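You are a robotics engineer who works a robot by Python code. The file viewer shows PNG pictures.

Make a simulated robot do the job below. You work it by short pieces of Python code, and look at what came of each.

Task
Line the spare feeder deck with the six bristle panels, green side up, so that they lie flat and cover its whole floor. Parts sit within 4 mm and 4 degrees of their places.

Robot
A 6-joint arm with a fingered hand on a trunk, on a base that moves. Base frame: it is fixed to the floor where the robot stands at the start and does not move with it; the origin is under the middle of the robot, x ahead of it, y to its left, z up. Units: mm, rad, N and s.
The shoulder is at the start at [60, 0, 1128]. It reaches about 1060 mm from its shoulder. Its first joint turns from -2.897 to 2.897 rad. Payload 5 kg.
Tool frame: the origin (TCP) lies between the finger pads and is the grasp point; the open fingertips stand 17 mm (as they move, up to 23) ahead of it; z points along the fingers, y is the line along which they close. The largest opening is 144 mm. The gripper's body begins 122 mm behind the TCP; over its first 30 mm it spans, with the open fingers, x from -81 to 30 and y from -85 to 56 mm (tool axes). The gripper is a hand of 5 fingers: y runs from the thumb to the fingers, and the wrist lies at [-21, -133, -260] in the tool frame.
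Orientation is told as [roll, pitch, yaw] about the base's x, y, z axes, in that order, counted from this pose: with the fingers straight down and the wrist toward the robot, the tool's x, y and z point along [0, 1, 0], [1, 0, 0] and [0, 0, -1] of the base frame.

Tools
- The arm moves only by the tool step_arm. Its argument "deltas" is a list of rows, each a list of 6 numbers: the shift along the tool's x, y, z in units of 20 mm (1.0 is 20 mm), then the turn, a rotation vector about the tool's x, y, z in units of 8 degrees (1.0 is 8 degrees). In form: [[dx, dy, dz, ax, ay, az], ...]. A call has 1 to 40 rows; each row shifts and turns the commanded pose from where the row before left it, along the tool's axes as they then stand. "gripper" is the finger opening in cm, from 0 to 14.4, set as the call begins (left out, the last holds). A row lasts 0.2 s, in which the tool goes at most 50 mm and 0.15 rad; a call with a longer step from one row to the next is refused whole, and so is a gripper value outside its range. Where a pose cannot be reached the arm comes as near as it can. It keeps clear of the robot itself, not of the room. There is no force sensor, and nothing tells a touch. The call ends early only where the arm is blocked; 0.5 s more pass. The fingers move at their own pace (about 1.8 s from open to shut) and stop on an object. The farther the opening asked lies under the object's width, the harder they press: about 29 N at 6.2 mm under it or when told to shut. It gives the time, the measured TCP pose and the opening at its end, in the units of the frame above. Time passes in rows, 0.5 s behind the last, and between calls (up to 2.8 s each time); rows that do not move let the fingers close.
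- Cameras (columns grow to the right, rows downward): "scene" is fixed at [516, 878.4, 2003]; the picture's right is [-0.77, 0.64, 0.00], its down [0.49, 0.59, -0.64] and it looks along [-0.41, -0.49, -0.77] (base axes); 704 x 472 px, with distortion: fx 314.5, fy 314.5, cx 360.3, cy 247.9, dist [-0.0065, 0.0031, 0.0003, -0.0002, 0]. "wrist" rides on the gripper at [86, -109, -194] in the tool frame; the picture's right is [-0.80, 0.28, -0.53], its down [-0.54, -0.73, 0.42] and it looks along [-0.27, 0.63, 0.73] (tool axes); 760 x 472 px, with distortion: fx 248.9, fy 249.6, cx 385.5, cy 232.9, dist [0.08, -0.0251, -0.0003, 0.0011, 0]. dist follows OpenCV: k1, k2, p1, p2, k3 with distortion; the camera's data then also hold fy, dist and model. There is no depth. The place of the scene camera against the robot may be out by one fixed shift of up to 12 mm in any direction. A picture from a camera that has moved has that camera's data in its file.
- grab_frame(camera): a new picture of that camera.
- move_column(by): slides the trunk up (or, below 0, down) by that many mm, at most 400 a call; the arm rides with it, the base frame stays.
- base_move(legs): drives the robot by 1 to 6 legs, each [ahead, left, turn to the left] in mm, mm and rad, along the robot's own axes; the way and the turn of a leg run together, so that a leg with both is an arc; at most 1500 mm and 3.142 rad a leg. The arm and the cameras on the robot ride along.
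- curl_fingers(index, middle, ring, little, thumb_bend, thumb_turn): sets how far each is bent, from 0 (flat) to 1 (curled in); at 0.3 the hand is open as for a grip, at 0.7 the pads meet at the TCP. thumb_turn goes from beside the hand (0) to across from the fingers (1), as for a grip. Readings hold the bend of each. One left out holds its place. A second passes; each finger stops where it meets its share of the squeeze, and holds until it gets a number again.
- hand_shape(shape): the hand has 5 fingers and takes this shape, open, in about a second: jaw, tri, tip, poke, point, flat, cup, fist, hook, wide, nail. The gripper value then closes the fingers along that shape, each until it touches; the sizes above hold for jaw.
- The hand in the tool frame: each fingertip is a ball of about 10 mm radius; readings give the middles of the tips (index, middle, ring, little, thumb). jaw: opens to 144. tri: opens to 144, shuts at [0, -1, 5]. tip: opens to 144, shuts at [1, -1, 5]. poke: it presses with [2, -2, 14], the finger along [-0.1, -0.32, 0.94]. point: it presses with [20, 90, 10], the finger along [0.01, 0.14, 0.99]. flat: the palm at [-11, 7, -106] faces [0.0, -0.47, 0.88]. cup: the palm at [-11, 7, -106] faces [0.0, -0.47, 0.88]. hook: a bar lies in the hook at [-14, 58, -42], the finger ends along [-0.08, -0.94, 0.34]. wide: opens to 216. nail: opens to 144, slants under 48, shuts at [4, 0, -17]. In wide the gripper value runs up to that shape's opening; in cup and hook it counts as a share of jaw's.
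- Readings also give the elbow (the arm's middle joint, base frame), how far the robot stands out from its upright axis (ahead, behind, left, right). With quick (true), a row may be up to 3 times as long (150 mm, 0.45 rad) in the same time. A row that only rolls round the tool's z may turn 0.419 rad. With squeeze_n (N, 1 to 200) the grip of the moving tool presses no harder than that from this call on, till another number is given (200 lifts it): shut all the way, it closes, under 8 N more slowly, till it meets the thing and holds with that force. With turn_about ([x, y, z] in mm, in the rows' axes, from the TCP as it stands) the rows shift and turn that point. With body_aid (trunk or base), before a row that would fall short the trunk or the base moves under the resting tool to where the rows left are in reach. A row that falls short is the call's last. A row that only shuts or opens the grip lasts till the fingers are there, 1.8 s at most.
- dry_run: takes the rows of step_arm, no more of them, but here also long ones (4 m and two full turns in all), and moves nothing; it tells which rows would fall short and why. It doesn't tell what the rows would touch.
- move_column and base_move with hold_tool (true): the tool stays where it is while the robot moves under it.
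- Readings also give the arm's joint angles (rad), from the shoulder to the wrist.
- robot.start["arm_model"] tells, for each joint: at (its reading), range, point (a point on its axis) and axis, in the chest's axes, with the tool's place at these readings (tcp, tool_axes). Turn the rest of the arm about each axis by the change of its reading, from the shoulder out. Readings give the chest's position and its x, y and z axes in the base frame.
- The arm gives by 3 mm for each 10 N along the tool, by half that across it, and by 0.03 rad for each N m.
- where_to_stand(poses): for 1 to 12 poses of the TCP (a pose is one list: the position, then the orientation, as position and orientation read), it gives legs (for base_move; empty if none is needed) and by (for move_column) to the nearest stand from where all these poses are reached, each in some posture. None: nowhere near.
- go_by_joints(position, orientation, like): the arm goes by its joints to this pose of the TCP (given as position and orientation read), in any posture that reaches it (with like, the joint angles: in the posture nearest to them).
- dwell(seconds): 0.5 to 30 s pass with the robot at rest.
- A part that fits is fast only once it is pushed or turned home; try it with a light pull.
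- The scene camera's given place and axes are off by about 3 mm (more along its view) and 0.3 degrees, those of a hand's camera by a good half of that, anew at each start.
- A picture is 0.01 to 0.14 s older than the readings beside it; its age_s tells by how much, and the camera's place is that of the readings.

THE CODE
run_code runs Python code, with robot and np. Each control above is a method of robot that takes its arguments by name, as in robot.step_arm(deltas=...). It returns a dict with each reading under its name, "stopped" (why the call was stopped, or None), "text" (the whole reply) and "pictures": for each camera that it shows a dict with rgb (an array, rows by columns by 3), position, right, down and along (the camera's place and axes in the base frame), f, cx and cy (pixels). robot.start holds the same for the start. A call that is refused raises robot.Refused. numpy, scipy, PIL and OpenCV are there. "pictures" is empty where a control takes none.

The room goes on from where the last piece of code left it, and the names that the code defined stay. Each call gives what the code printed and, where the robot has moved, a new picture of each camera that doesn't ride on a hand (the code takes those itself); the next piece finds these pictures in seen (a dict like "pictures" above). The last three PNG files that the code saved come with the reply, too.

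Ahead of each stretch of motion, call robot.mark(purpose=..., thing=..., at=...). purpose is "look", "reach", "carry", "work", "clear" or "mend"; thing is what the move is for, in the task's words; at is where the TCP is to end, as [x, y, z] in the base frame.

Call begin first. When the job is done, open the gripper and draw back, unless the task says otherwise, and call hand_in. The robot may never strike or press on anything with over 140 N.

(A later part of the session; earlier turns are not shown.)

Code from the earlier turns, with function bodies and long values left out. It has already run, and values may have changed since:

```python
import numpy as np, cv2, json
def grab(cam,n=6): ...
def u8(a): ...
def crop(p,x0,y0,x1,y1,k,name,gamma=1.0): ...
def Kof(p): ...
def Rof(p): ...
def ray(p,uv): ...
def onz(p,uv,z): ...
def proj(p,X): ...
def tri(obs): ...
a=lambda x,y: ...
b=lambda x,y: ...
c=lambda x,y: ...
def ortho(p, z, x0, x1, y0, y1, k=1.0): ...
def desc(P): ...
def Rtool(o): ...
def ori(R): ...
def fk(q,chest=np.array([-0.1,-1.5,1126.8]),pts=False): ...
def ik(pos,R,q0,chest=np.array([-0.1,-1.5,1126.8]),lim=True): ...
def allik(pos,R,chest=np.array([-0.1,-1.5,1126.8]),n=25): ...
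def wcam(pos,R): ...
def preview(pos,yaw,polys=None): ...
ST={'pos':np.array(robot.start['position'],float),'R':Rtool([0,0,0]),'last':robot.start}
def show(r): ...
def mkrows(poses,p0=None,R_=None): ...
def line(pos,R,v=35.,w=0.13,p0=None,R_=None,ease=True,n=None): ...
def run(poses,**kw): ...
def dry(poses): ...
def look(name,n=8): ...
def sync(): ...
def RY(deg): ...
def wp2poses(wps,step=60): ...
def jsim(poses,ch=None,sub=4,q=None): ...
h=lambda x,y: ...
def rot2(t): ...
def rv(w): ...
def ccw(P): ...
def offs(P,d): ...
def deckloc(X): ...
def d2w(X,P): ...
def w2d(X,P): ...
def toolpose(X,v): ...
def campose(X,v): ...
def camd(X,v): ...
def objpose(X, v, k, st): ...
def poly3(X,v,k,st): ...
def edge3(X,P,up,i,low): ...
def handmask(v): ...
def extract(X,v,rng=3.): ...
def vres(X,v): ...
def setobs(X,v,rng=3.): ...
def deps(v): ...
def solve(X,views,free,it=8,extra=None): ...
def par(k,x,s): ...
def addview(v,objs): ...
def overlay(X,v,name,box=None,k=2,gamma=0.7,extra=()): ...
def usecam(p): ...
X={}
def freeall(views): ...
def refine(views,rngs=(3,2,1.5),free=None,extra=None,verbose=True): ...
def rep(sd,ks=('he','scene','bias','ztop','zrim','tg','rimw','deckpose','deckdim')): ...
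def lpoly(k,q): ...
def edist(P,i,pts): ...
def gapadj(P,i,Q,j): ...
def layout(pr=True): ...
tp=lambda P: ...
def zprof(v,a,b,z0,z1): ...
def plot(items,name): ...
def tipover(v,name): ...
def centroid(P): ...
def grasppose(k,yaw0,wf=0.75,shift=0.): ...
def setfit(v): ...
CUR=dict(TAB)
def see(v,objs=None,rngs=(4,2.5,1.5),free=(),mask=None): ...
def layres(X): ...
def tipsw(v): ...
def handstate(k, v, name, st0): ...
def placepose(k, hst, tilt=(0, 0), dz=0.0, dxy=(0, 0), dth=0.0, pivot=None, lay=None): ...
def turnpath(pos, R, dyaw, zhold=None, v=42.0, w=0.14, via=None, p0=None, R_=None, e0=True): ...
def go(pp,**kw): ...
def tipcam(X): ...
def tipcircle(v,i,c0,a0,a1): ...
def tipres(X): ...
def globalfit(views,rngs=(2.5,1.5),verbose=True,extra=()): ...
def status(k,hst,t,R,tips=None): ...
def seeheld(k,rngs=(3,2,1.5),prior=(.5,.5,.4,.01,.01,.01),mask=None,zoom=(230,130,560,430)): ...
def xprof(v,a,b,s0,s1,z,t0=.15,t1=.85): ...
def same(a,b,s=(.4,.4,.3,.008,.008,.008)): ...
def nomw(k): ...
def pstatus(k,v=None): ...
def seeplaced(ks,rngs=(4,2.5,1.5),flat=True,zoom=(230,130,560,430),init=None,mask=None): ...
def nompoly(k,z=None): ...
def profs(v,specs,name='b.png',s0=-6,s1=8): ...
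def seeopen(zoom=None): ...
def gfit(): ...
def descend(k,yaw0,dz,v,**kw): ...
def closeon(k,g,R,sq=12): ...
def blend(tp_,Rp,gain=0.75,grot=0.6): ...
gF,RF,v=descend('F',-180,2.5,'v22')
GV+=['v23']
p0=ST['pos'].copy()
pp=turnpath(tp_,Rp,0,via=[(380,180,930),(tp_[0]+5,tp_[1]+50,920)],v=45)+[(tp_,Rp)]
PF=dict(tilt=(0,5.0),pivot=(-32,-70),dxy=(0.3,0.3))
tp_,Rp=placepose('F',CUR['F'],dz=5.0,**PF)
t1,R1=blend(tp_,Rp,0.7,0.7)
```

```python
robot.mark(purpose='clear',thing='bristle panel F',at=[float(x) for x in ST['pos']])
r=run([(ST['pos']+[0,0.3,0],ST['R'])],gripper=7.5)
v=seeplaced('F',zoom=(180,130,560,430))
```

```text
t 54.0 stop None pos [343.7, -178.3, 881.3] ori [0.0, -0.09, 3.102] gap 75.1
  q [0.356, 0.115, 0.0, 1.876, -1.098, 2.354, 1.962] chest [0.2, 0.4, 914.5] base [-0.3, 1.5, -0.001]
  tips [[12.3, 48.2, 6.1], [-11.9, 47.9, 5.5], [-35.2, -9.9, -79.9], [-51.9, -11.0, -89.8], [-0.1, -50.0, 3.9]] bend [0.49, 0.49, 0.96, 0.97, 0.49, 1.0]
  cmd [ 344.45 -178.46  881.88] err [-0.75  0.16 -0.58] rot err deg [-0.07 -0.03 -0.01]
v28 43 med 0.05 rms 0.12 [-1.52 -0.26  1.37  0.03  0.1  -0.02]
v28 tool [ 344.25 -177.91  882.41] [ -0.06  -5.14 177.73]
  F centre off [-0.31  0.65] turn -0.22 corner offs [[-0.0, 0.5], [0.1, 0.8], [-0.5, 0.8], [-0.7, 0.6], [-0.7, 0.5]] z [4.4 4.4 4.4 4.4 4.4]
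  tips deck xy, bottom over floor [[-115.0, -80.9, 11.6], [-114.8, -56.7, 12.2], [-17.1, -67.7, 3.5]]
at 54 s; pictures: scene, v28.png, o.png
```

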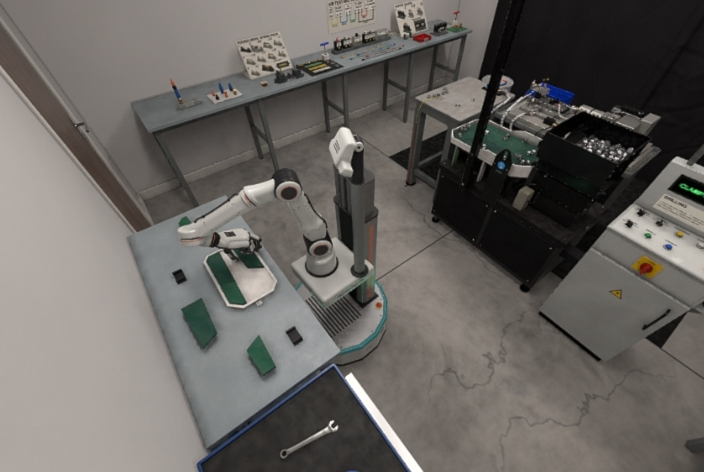

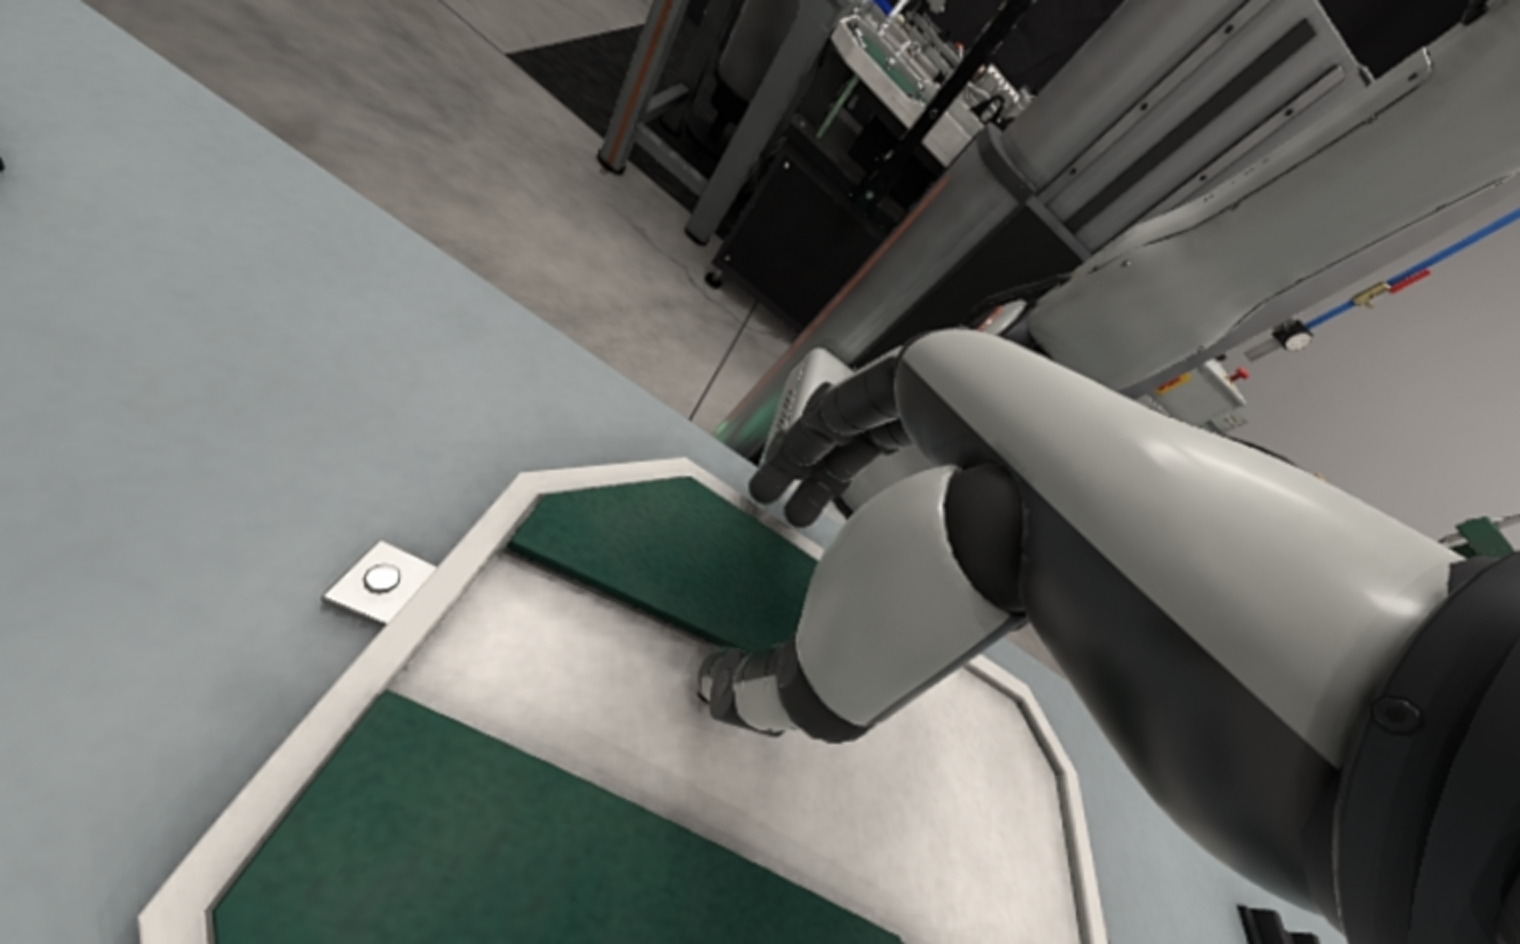

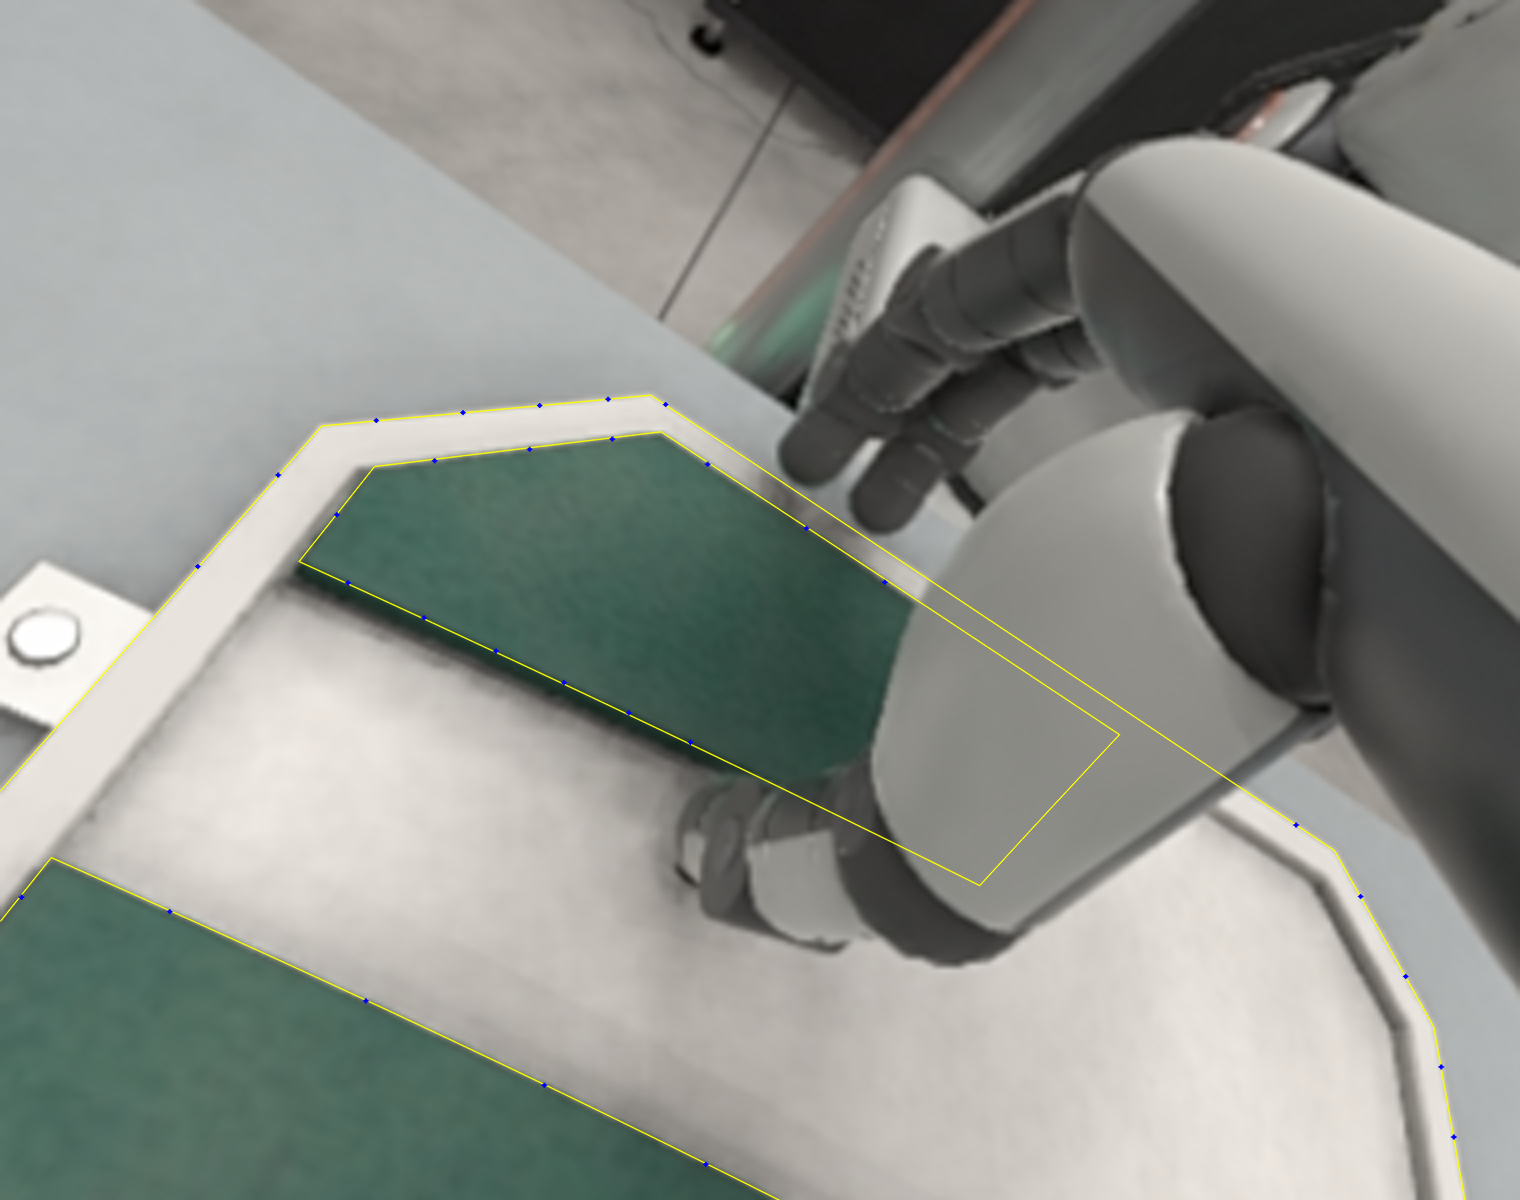

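```python
g,yw,wd=grasppose('B',0);print(g,yw,wd)
robot.mark(purpose='reach',thing='bristle panel B',at=[g[0],g[1],X['ztop'][0]+2.5])
p0=ST['pos'].copy();hv=np.array([g[0]-4,g[1]+4,920])
pp=[(p0+[0,0,8],ST['R']),(p0+[0,0,24],ST['R'])]
pp+=turnpath(hv,RY(yw),180,via=[p0+[40,-90,60],(g[0]-10,g[1]+70,930)],p0=pp[-1][0],R_=pp[-1][1],w=0.145)+[(hv,RY(yw))]
r=go(pp,gripper=7.8)
v=seeopen()
```

```text
[ 492.64 -531.42] -1.6301032151985342 56.28962632077402
t 60.6 stop None pos [489.0, -528.1, 922.2] ori [-0.002, -0.005, -0.025] gap 77.3
  q [1.075, 0.51, 0.0, 1.211, 0.237, 1.344, -1.613] chest [0.7, -0.7, 913.6] base [-0.3, 1.5, -0.001]
  tips [[11.9, 49.0, 5.7], [-12.2, 49.3, 6.8], [-34.6, -10.0, -78.8], [-51.8, -12.6, -88.7], [-0.2, -50.0, 4.3]] bend [0.48, 0.49, 0.95, 0.96, 0.49, 1.0]
  cmd [ 488.64 -527.42  920.  ] err [ 0.36 -0.68  2.2 ] rot err deg [-0.12 -0.28  0.2 ]
v29 34 med 0.11 rms 0.19 [-1.81  0.61  0.47  0.04  0.01 -0.05]
v29 tool [ 489.55 -527.73  921.67] [-0.1  -0.27 -1.54]
at 61 s; pictures: scene, v29.png, o.png
```

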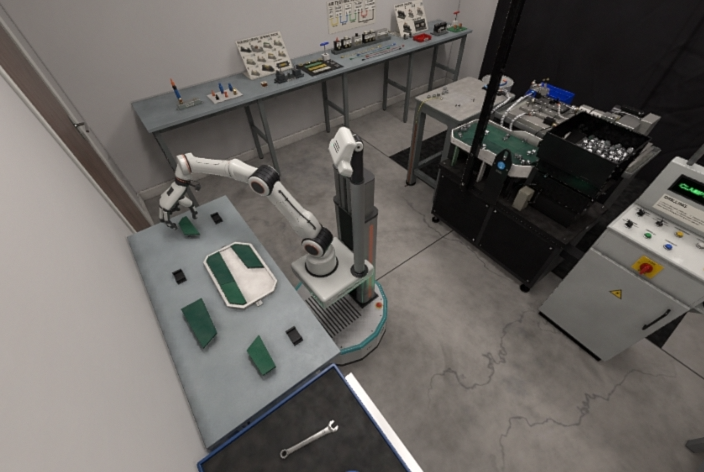

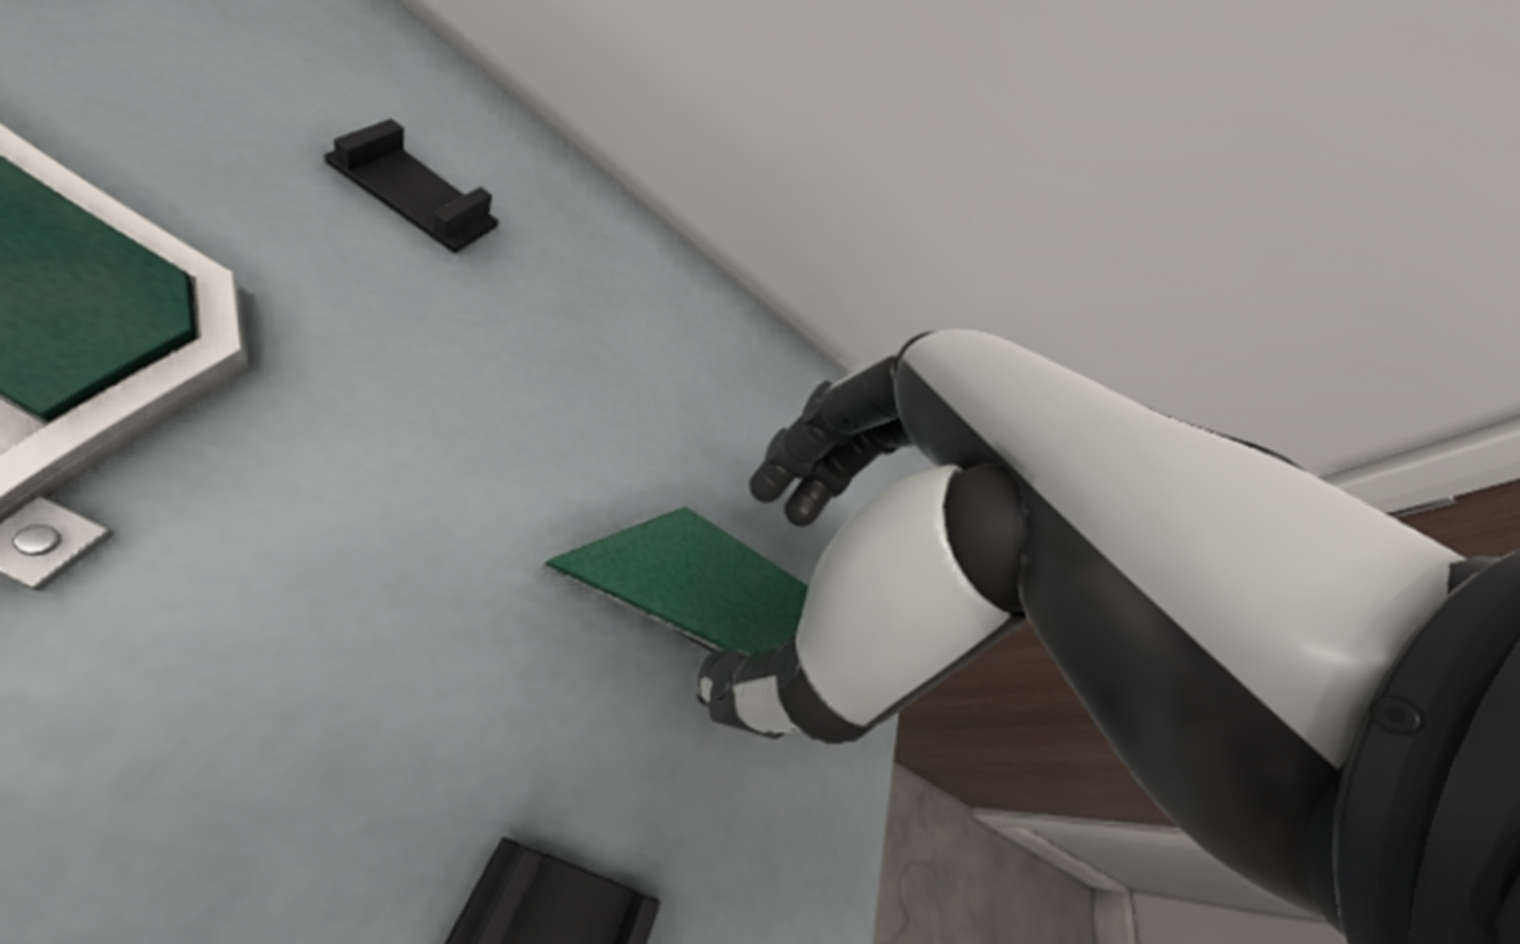

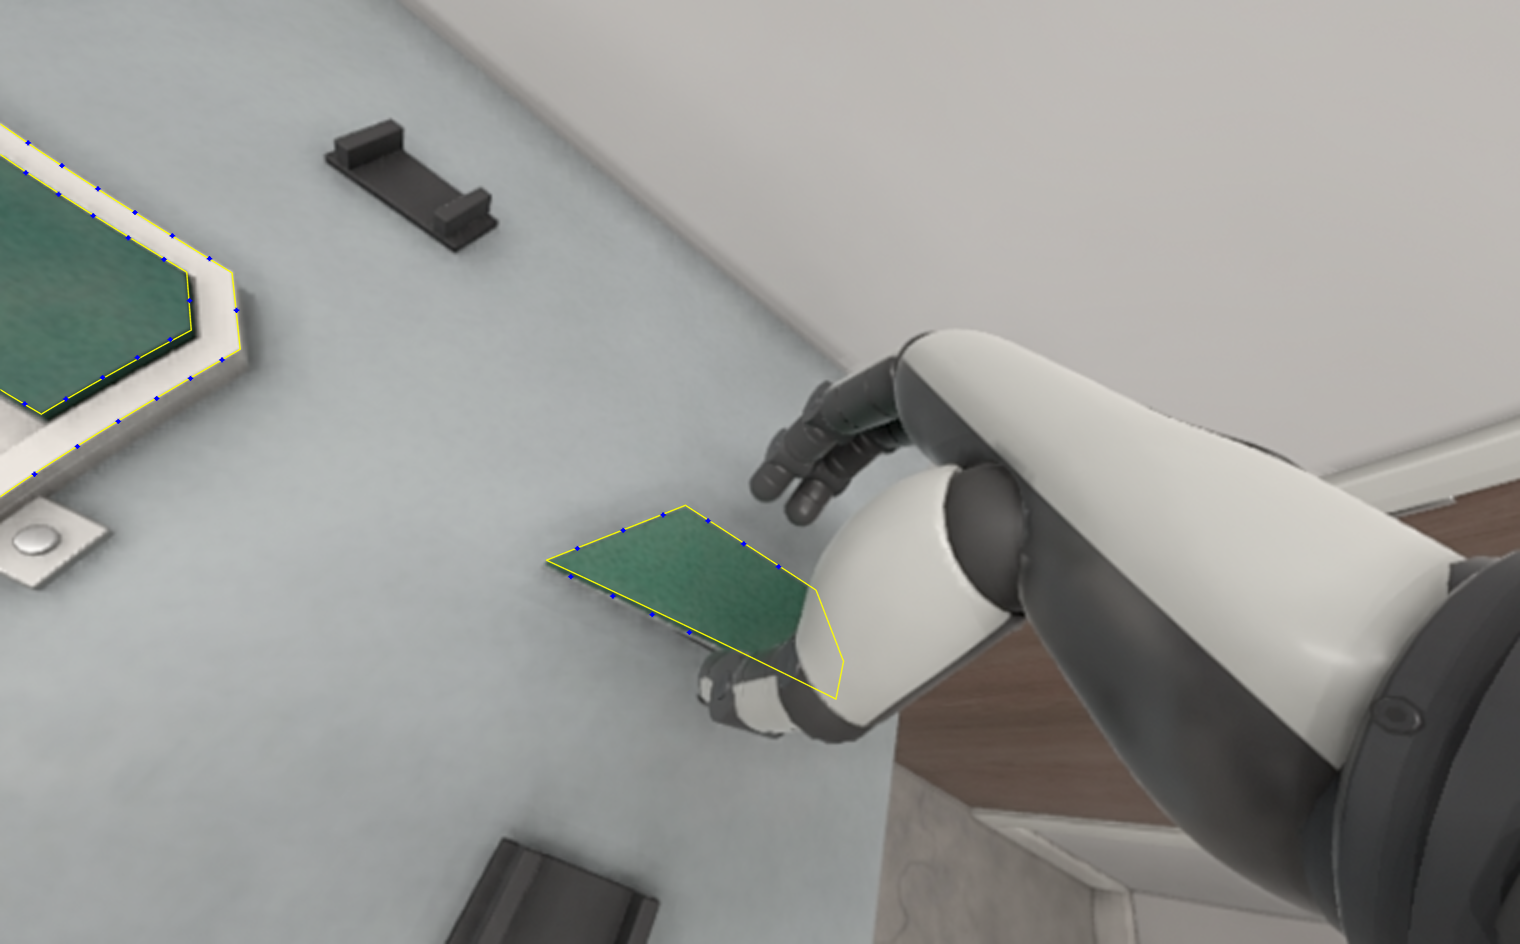

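```python
def descend(k,yaw0,dz,v,**kw):
    setfit(v);g,yw,wd=grasppose(k,yaw0,**kw);zg=X['ztop'][0]+dz;g=g+1.8*RY(yw)[:2,1];print('grasp',g,zg,yw,wd)
    pp=line([g[0],g[1],zg+20],RY(yw),n=1);pp+=[(np.array([g[0],g[1],zg+d]),RY(yw)) for d in(5,0,0)]
    r=go(pp);v=seeopen(zoom=(230,160,500,410));print('  off target',ST['pos']-[g[0],g[1],zg],'tips z under top',X['ztop'][0]-tipsw(v)[:,2]);return np.r_[g,zg],RY(yw),v
GV+=['v28','v29'];sd=gfit()
gB,RB,v=descend('B',0,2.7,'v29')
e=ST['pos']-gB
if np.abs(e).max()<2.5: v=closeon('B',ST['pos']-0.6*e,RB)
```

```text
he [ 1.9951 -3.7909 -2.2541  0.0007 -0.0025 -0.0001] +- [0.3003 0.3233 0.5642 0.0008 0.0006 0.001 ]
bias [ 0.   -0.1   0.26 -0.  ] +- [0.15 0.07 0.05 0.08]
tg [7.37] +- [0.15]
ztop [881.8] +- [0.63]
zrim [866.92] +- [0.63]
zpl [871.38] +- [0.65]
rimw [12.] +- [0.01]
deckpose [ 414.1368 -112.895    -0.0469] +- [0.2789 0.2816 0.001 ]
deckdim [100.   169.99  49.86  20.08  41.88  30.15] +- [0.14 0.2  0.14 0.13 0.2  0.15]
gaps [0.81 1.23] +- [0.34 0.34]
lay rms 0.04198970743575292
grasp [ 494.7  -531.55] 884.5033904601967 -1.6150990135318588 56.1036055849268
t 61.5 stop None pos [493.9, -532.2, 884.2] ori [0.007, 0.005, -0.029] gap 77.3
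  q [1.072, 0.546, 0.0, 1.243, 0.271, 1.281, -1.623] chest [0.8, -0.9, 913.5] base [-0.3, 1.5, -0.001]
  tips [[11.9, 49.0, 5.7], [-12.2, 49.3, 6.8], [-34.6, -10.0, -78.8], [-51.8, -12.6, -88.7], [-0.2, -50.0, 4.3]] bend [0.48, 0.49, 0.95, 0.96, 0.49, 1.0]
  cmd [ 494.7  -531.55  884.5 ] err [-0.8  -0.65 -0.3 ] rot err deg [ 0.41  0.27 -0.05]
v30 31 med 0.07 rms 0.14 [ 0.87  0.97 -0.84 -0.06 -0.01 -0.03]
v30 tool [ 494.37 -531.69  884.82] [ 0.21  0.19 -1.61]
  off target [-0.33 -0.14  0.31] tips z under top [2.81 4.   1.12]
t 64.0 stop None pos [493.3, -530.5, 883.7] ori [0.004, 0.002, -0.027] gap 52.6
  q [1.07, 0.545, 0.0, 1.246, 0.274, 1.276, -1.623] chest [0.8, -0.8, 913.5] base [-0.3, 1.5, -0.001]
  tips [[12.1, 33.8, 4.6], [-13.2, 32.8, 4.9], [-35.7, -8.2, -91.0], [-52.2, -8.3, -98.8], [0.3, -39.2, 4.5]] bend [0.57, 0.57, 1.0, 1.0, 0.55, 1.0]
  cmd [ 494.57 -531.6   884.63] err [-1.27  1.1  -0.93] rot err deg [ 0.02 -0.08  0.06]
v31 28 med 0.08 rms 0.14 [ 0.08 -0.21 -1.   -0.04  0.01 -0.05]
v31 h_B15 [-12.59  -1.28   2.6 ] [-0.03  0.03  1.06] moved [[-0.6, 0.2, -0.0], [-0.2, -0.3, -0.1], [1.3, -0.4, -0.2], [2.1, 0.6, -0.3], [-0.6, 0.5, -0.0]]
at 64 s; pictures: scene, v30.png, o.png, v31.png
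```

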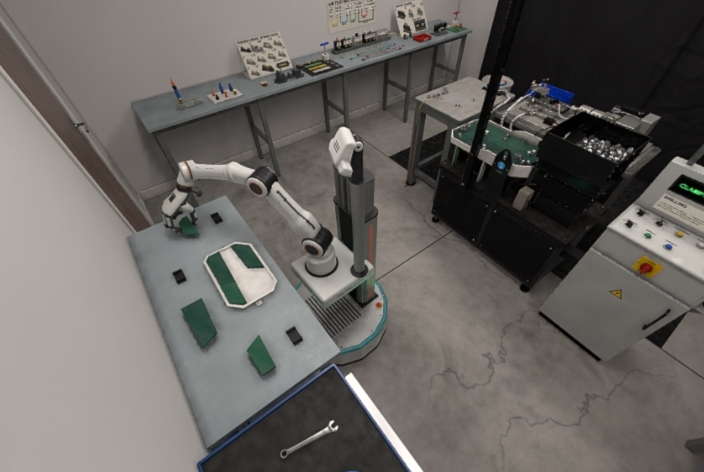

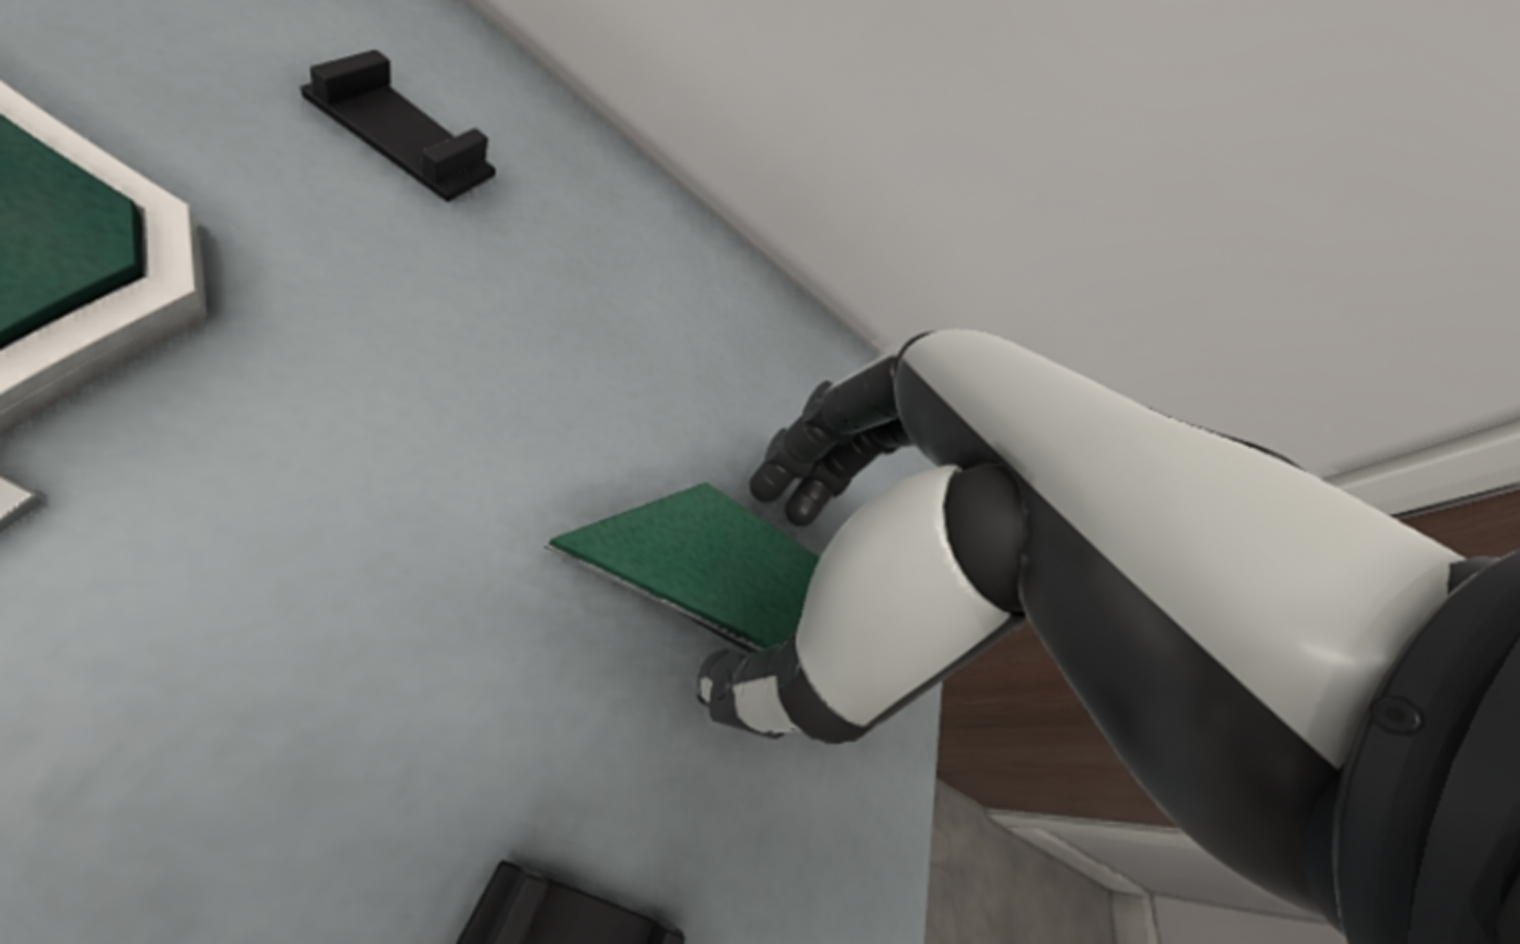

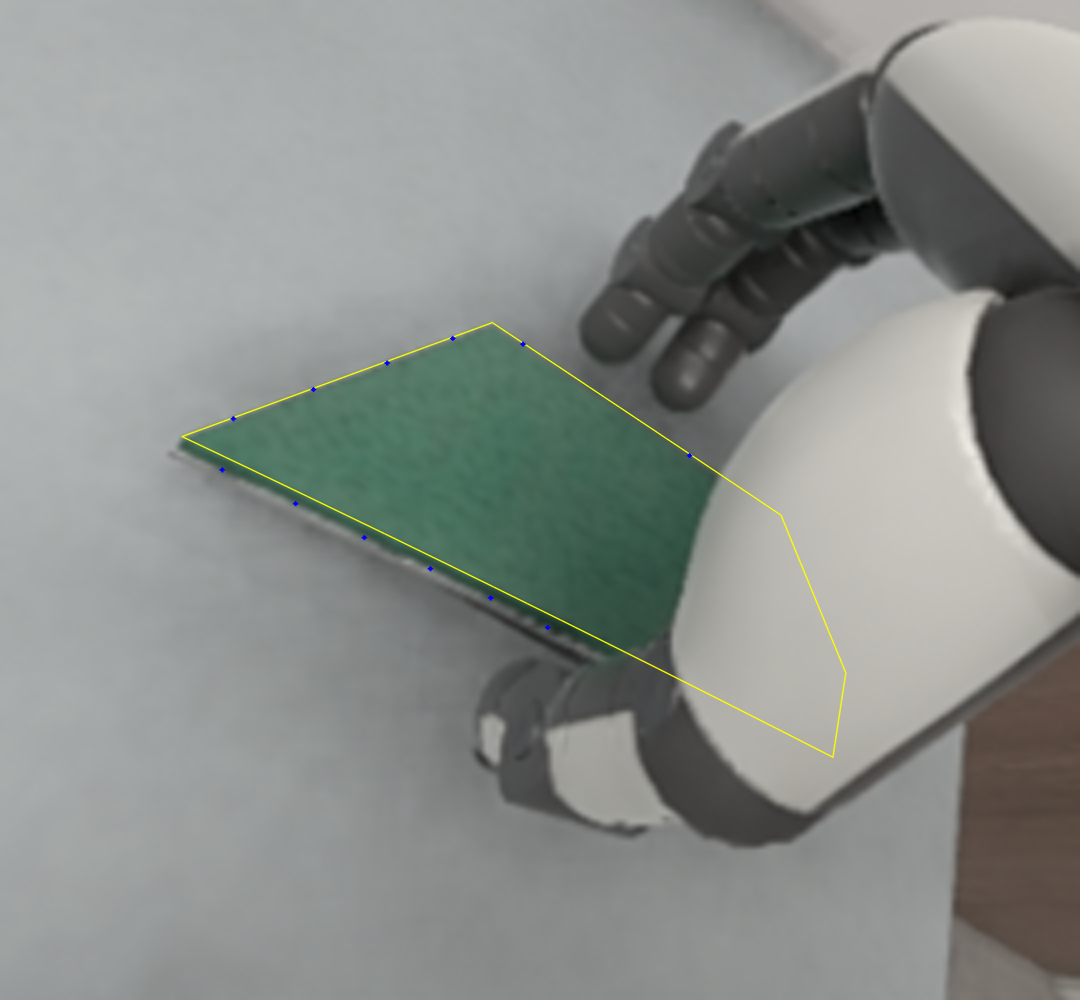

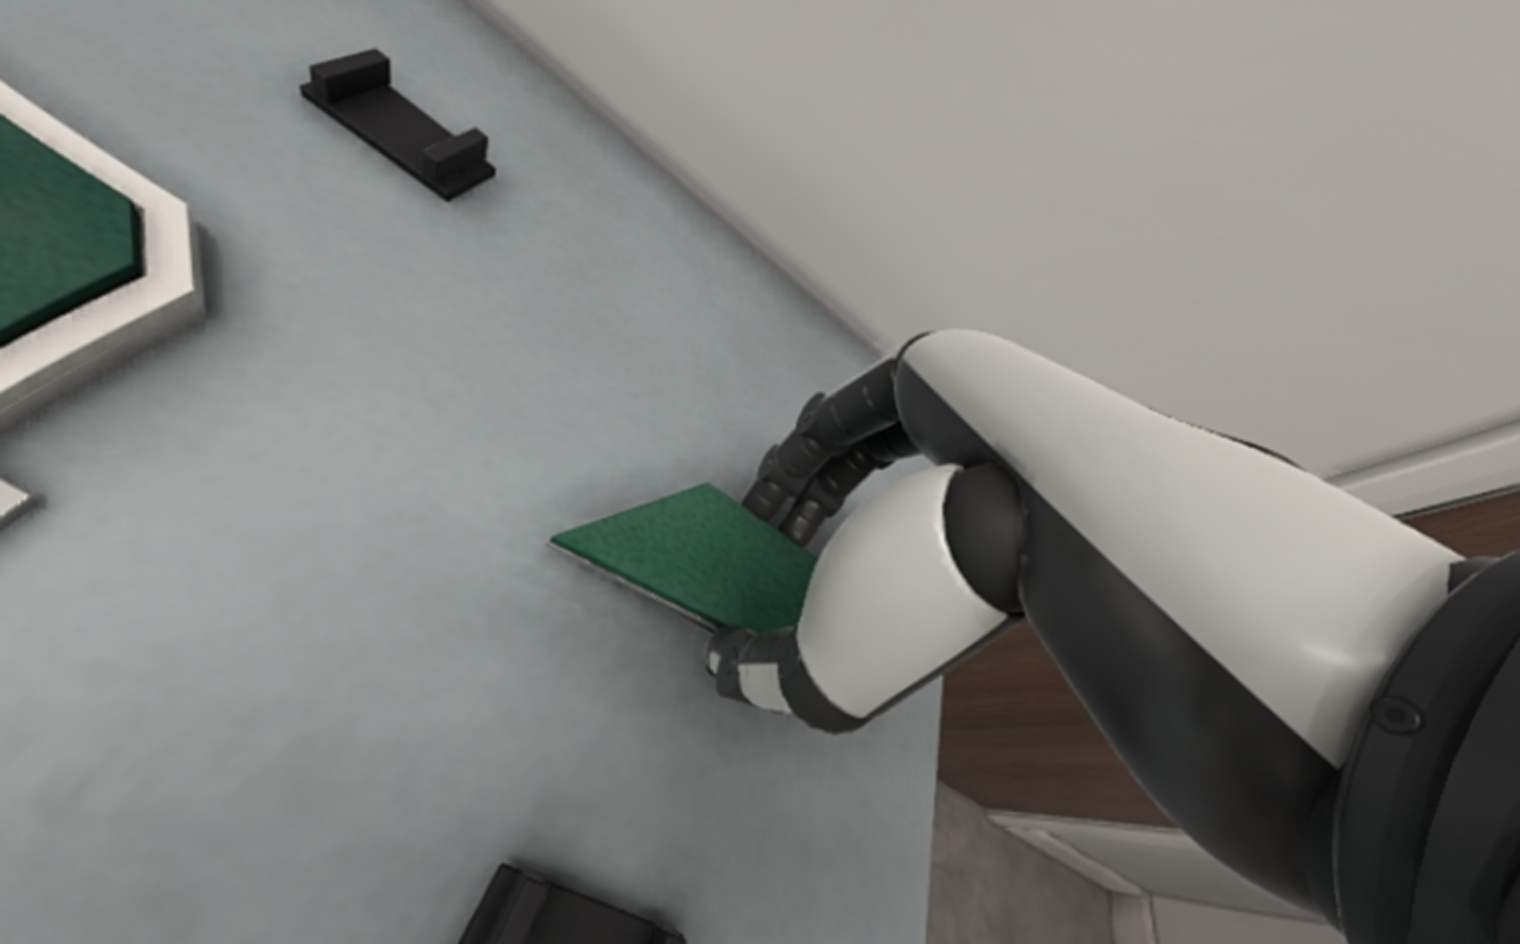

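```python
PB_=dict(tilt=(0,5.8),pivot=(-43,95),dxy=(1.4,-0.2))
tp_,Rp=placepose('B',CUR['B'],dz=17,**PB_)
robot.mark(purpose='carry',thing='bristle panel B',at=[float(x) for x in tp_-[0,0,13]])
p0=ST['pos'].copy()
pp=[(p0+[0,0,d],ST['R']) for d in(5,16,30)]
pp+=turnpath(tp_,Rp,-180,via=[p0+[-10,120,55],(tp_[0]+30,tp_[1]-70,930)],p0=pp[-1][0],R_=pp[-1][1],w=0.14)+[(tp_,Rp)]
print(len(pp));r=go(pp)
v=seeheld('B',rngs=(4,2.5,1.5),prior=(1,1,.5,.01,.015,.03),zoom=(130,100,510,410))
```

```text
29
t 70.9 stop None pos [347.8, -21.6, 891.6] ori [0.0, -0.093, 3.133] gap 51.1
  q [0.005, 0.035, 0.0, 1.946, -0.939, 2.442, 2.203] chest [1.1, 1.4, 914.4] base [-0.3, 1.5, -0.001]
  tips [[12.1, 33.8, 4.6], [-13.2, 32.8, 4.9], [-35.6, -6.4, -93.0], [-51.7, -8.2, -100.1], [0.3, -39.2, 4.5]] bend [0.57, 0.57, 1.0, 1.0, 0.55, 1.0]
  cmd [348.26 -20.64 893.98] err [-0.46 -0.96 -2.38] rot err deg [-0.04 -0.31  0.16]
v32 59 med 0.11 rms 0.17 [-0.5  -0.08  1.38  0.07  0.   -0.06]
v32 h_B16 [-12.43  -2.09   2.55] [-0.25  0.34  0.89]
  tool [346.68 -20.9  892.64] [ -0.13  -5.4  179.57]
  bottom corners (deck xy | off nominal | over floor)
[[-69.37 168.45   0.27  -0.69  18.1 ]
 [-98.5  138.68   0.63  -0.89  21.18]
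 [-97.85  43.94   1.3   -0.88  21.53]
 [-35.44   0.68   1.29  -0.47  15.39]
 [-48.42 168.62   0.16  -0.55  15.98]]
  tips deck xy, bottom over floor [[-105.3, 75.3, 22.3], [-105.3, 100.6, 22.0], [-33.1, 90.0, 14.1]]
at 71 s; pictures: scene, v32.png, o.png
```

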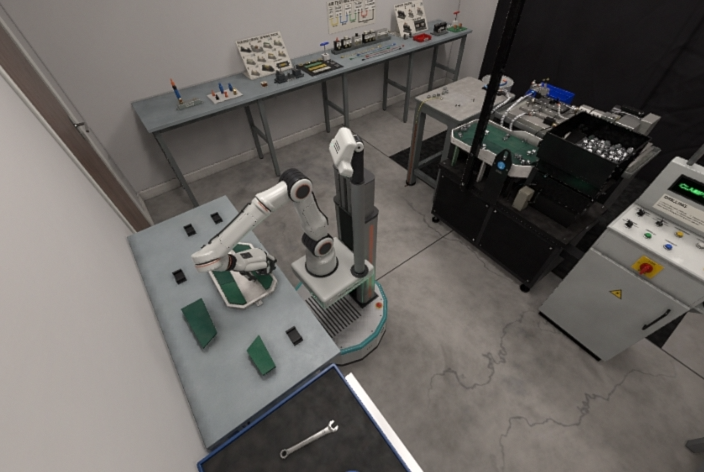

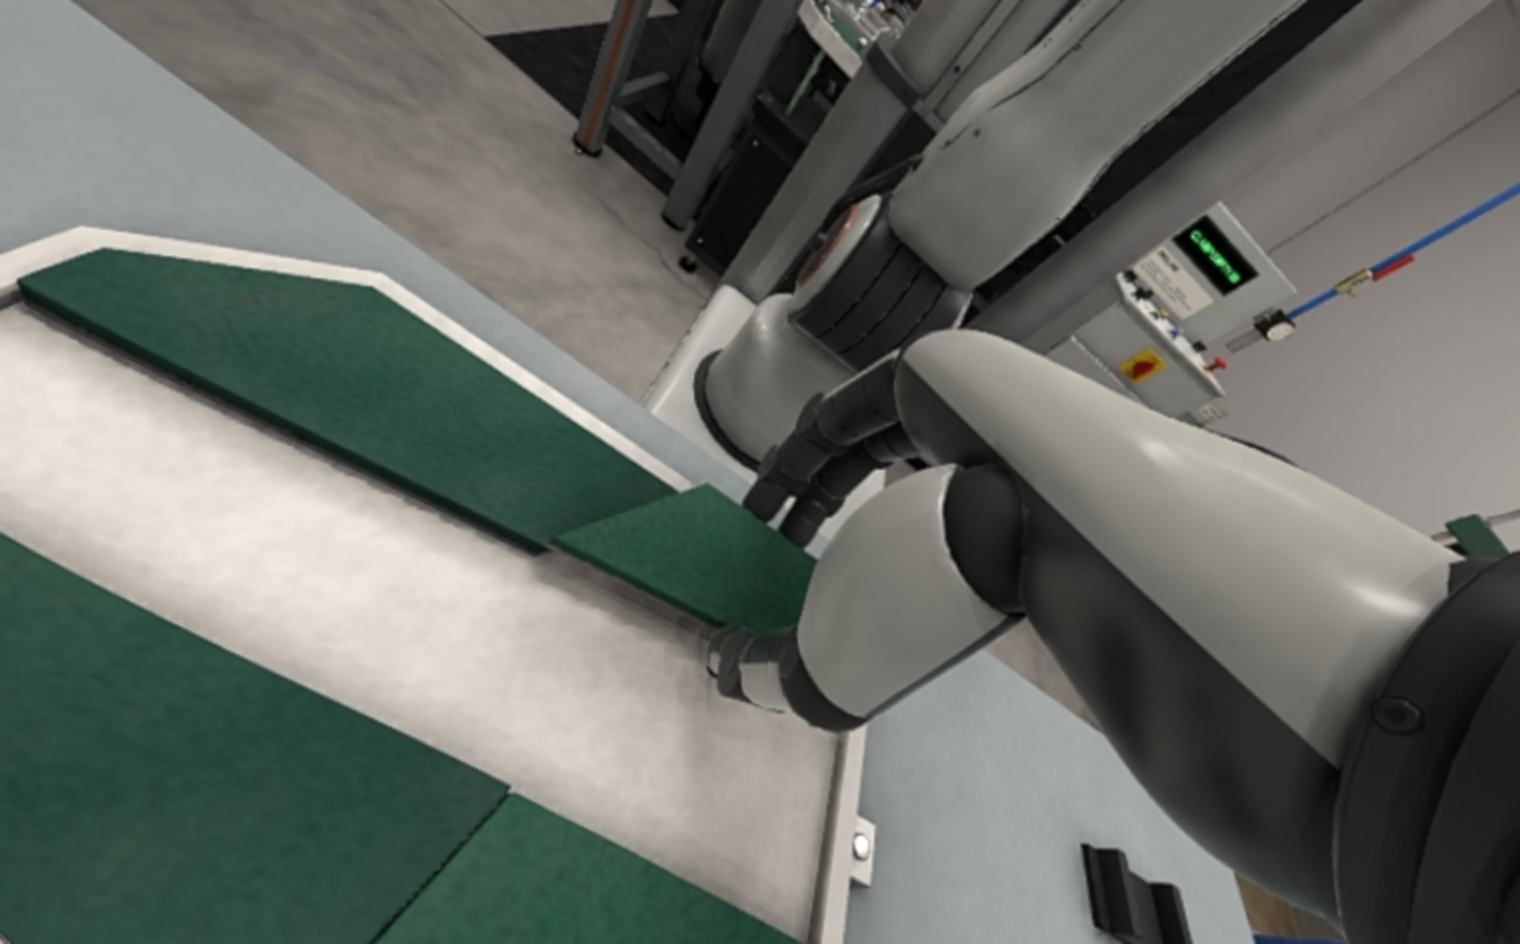

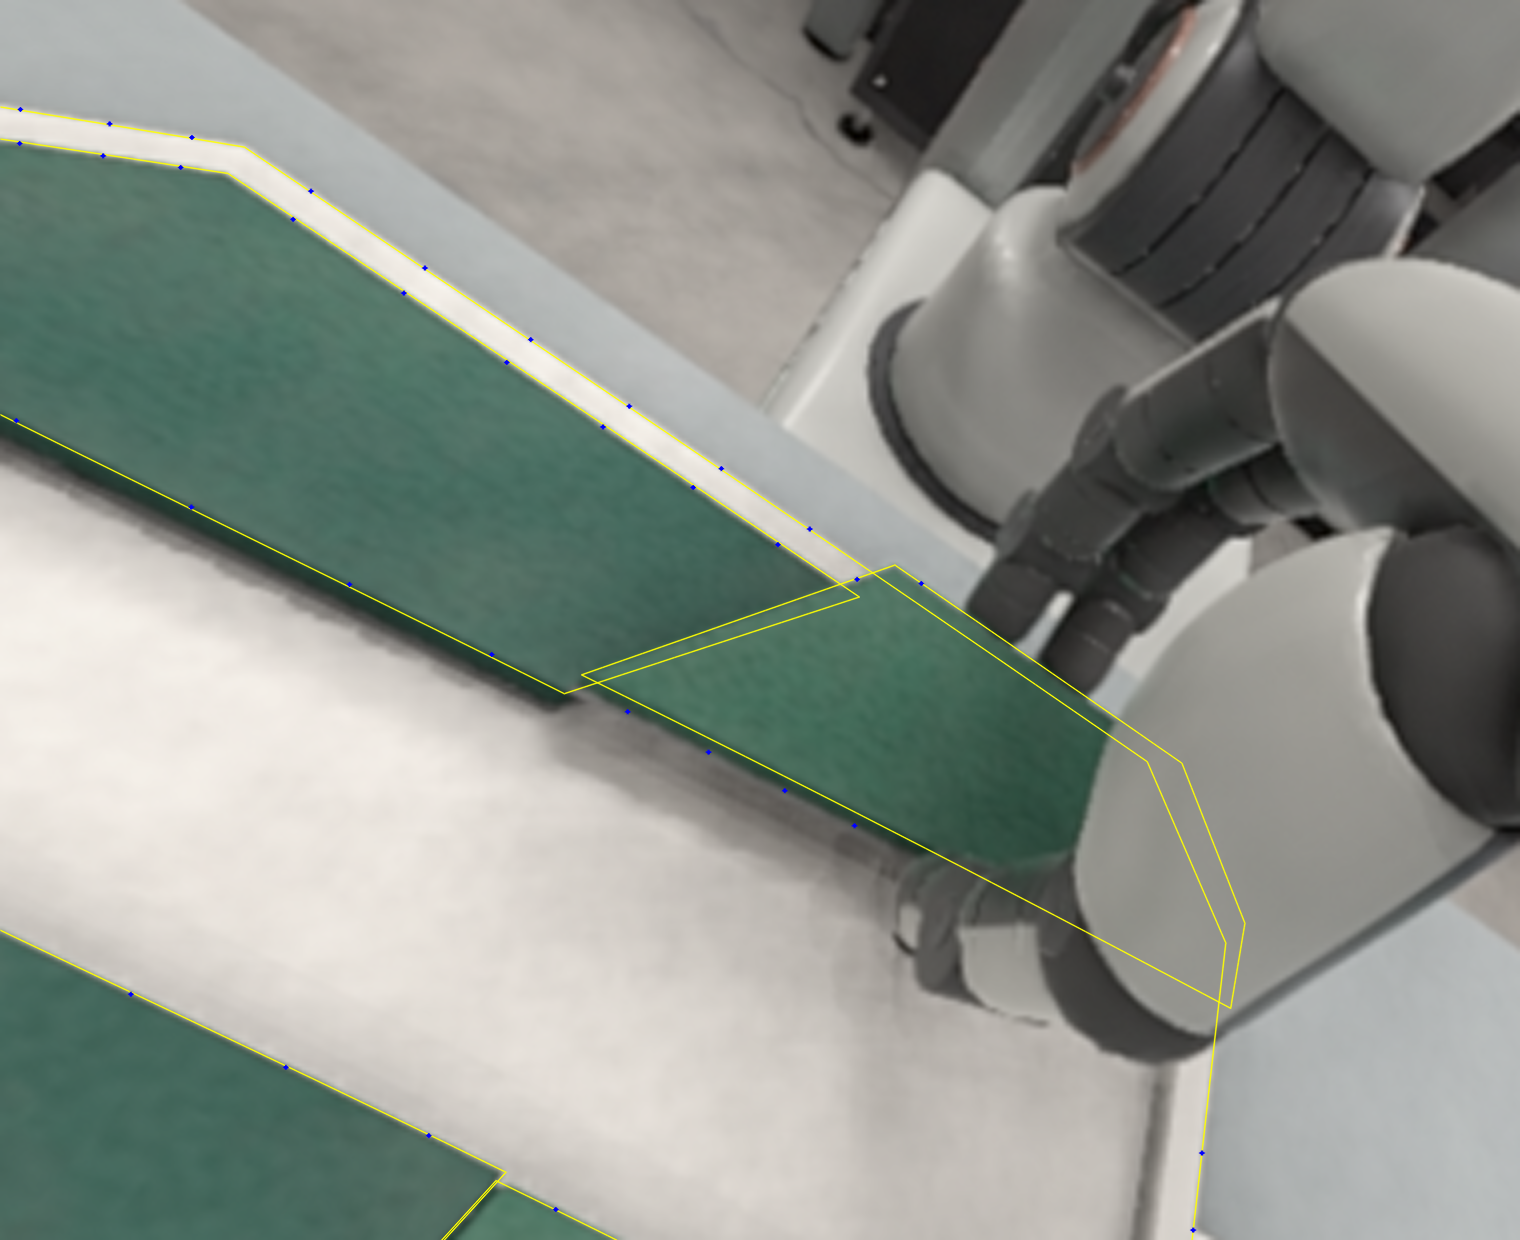

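```python
PB_=dict(tilt=(0,5.8),pivot=(-43,95),dxy=(1.6,0.1))
tp_,Rp=placepose('B',CUR['B'],dz=4.6,**PB_);status('B',CUR['B'],tp_,Rp)
t1,R1=blend(tp_,Rp,0.9,0.8);print(t1-ST['pos'])
r=run([(t1+[0,0,9.5],R1),(t1+[0,0,4],R1),(t1,R1),(t1,R1)])
v=seeheld('B',prior=(.15,.15,.15,.003,.003,.004),zoom=(130,100,510,410))
```

```text
bottom corners (deck xy | off nominal | over floor)
[[-67.91 169.24   1.74   0.1    7.29]
 [-97.25 139.66   1.89   0.1   10.27]
 [-97.26  44.92   1.89   0.1   10.27]
 [-35.16   1.25   1.57   0.1    3.97]
 [-46.96 169.27   1.63   0.1    5.16]]
  tips deck xy, bottom over floor [[-104.5, 76.3, 11.2], [-104.3, 101.6, 11.0], [-32.2, 90.5, 3.0]]
[  0.85   0.64 -11.1 ]
t 72.0 stop None pos [347.6, -21.0, 881.8] ori [-0.001, -0.096, 3.125] gap 51.1
  q [0.005, 0.049, 0.0, 1.957, -0.899, 2.395, 2.246] chest [1.1, 1.4, 914.4] base [-0.3, 1.5, -0.001]
  tips [[12.1, 33.8, 4.6], [-13.2, 32.8, 4.9], [-35.6, -6.4, -93.0], [-51.7, -8.2, -100.1], [0.3, -39.2, 4.5]] bend [0.57, 0.57, 1.0, 1.0, 0.55, 1.0]
  cmd [347.52 -20.26 881.54] err [ 0.08 -0.74  0.26] rot err deg [-0.23  0.1  -0.19]
v33 61 med 0.09 rms 0.21 [-0.55 -0.76  0.88 -0.04  0.05 -0.03]
v33 h_B17 [-12.4   -2.05   2.53] [-0.27  0.37  0.94]
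  tool [348.14 -19.96 881.71] [ -0.08  -5.42 179.04]
  bottom corners (deck xy | off nominal | over floor)
[[-67.21 169.38   2.43   0.23   7.1 ]
 [-96.63 139.9    2.5    0.33  10.23]
 [-96.92  45.16   2.23   0.33  10.69]
 [-34.96   1.27   1.78   0.13   4.57]
 [-46.26 169.33   2.32   0.16   4.96]]
  tips deck xy, bottom over floor [[-104.0, 76.6, 11.4], [-103.8, 101.9, 11.1], [-31.7, 90.6, 3.1]]
at 72 s; pictures: scene, v33.png, o.png
```

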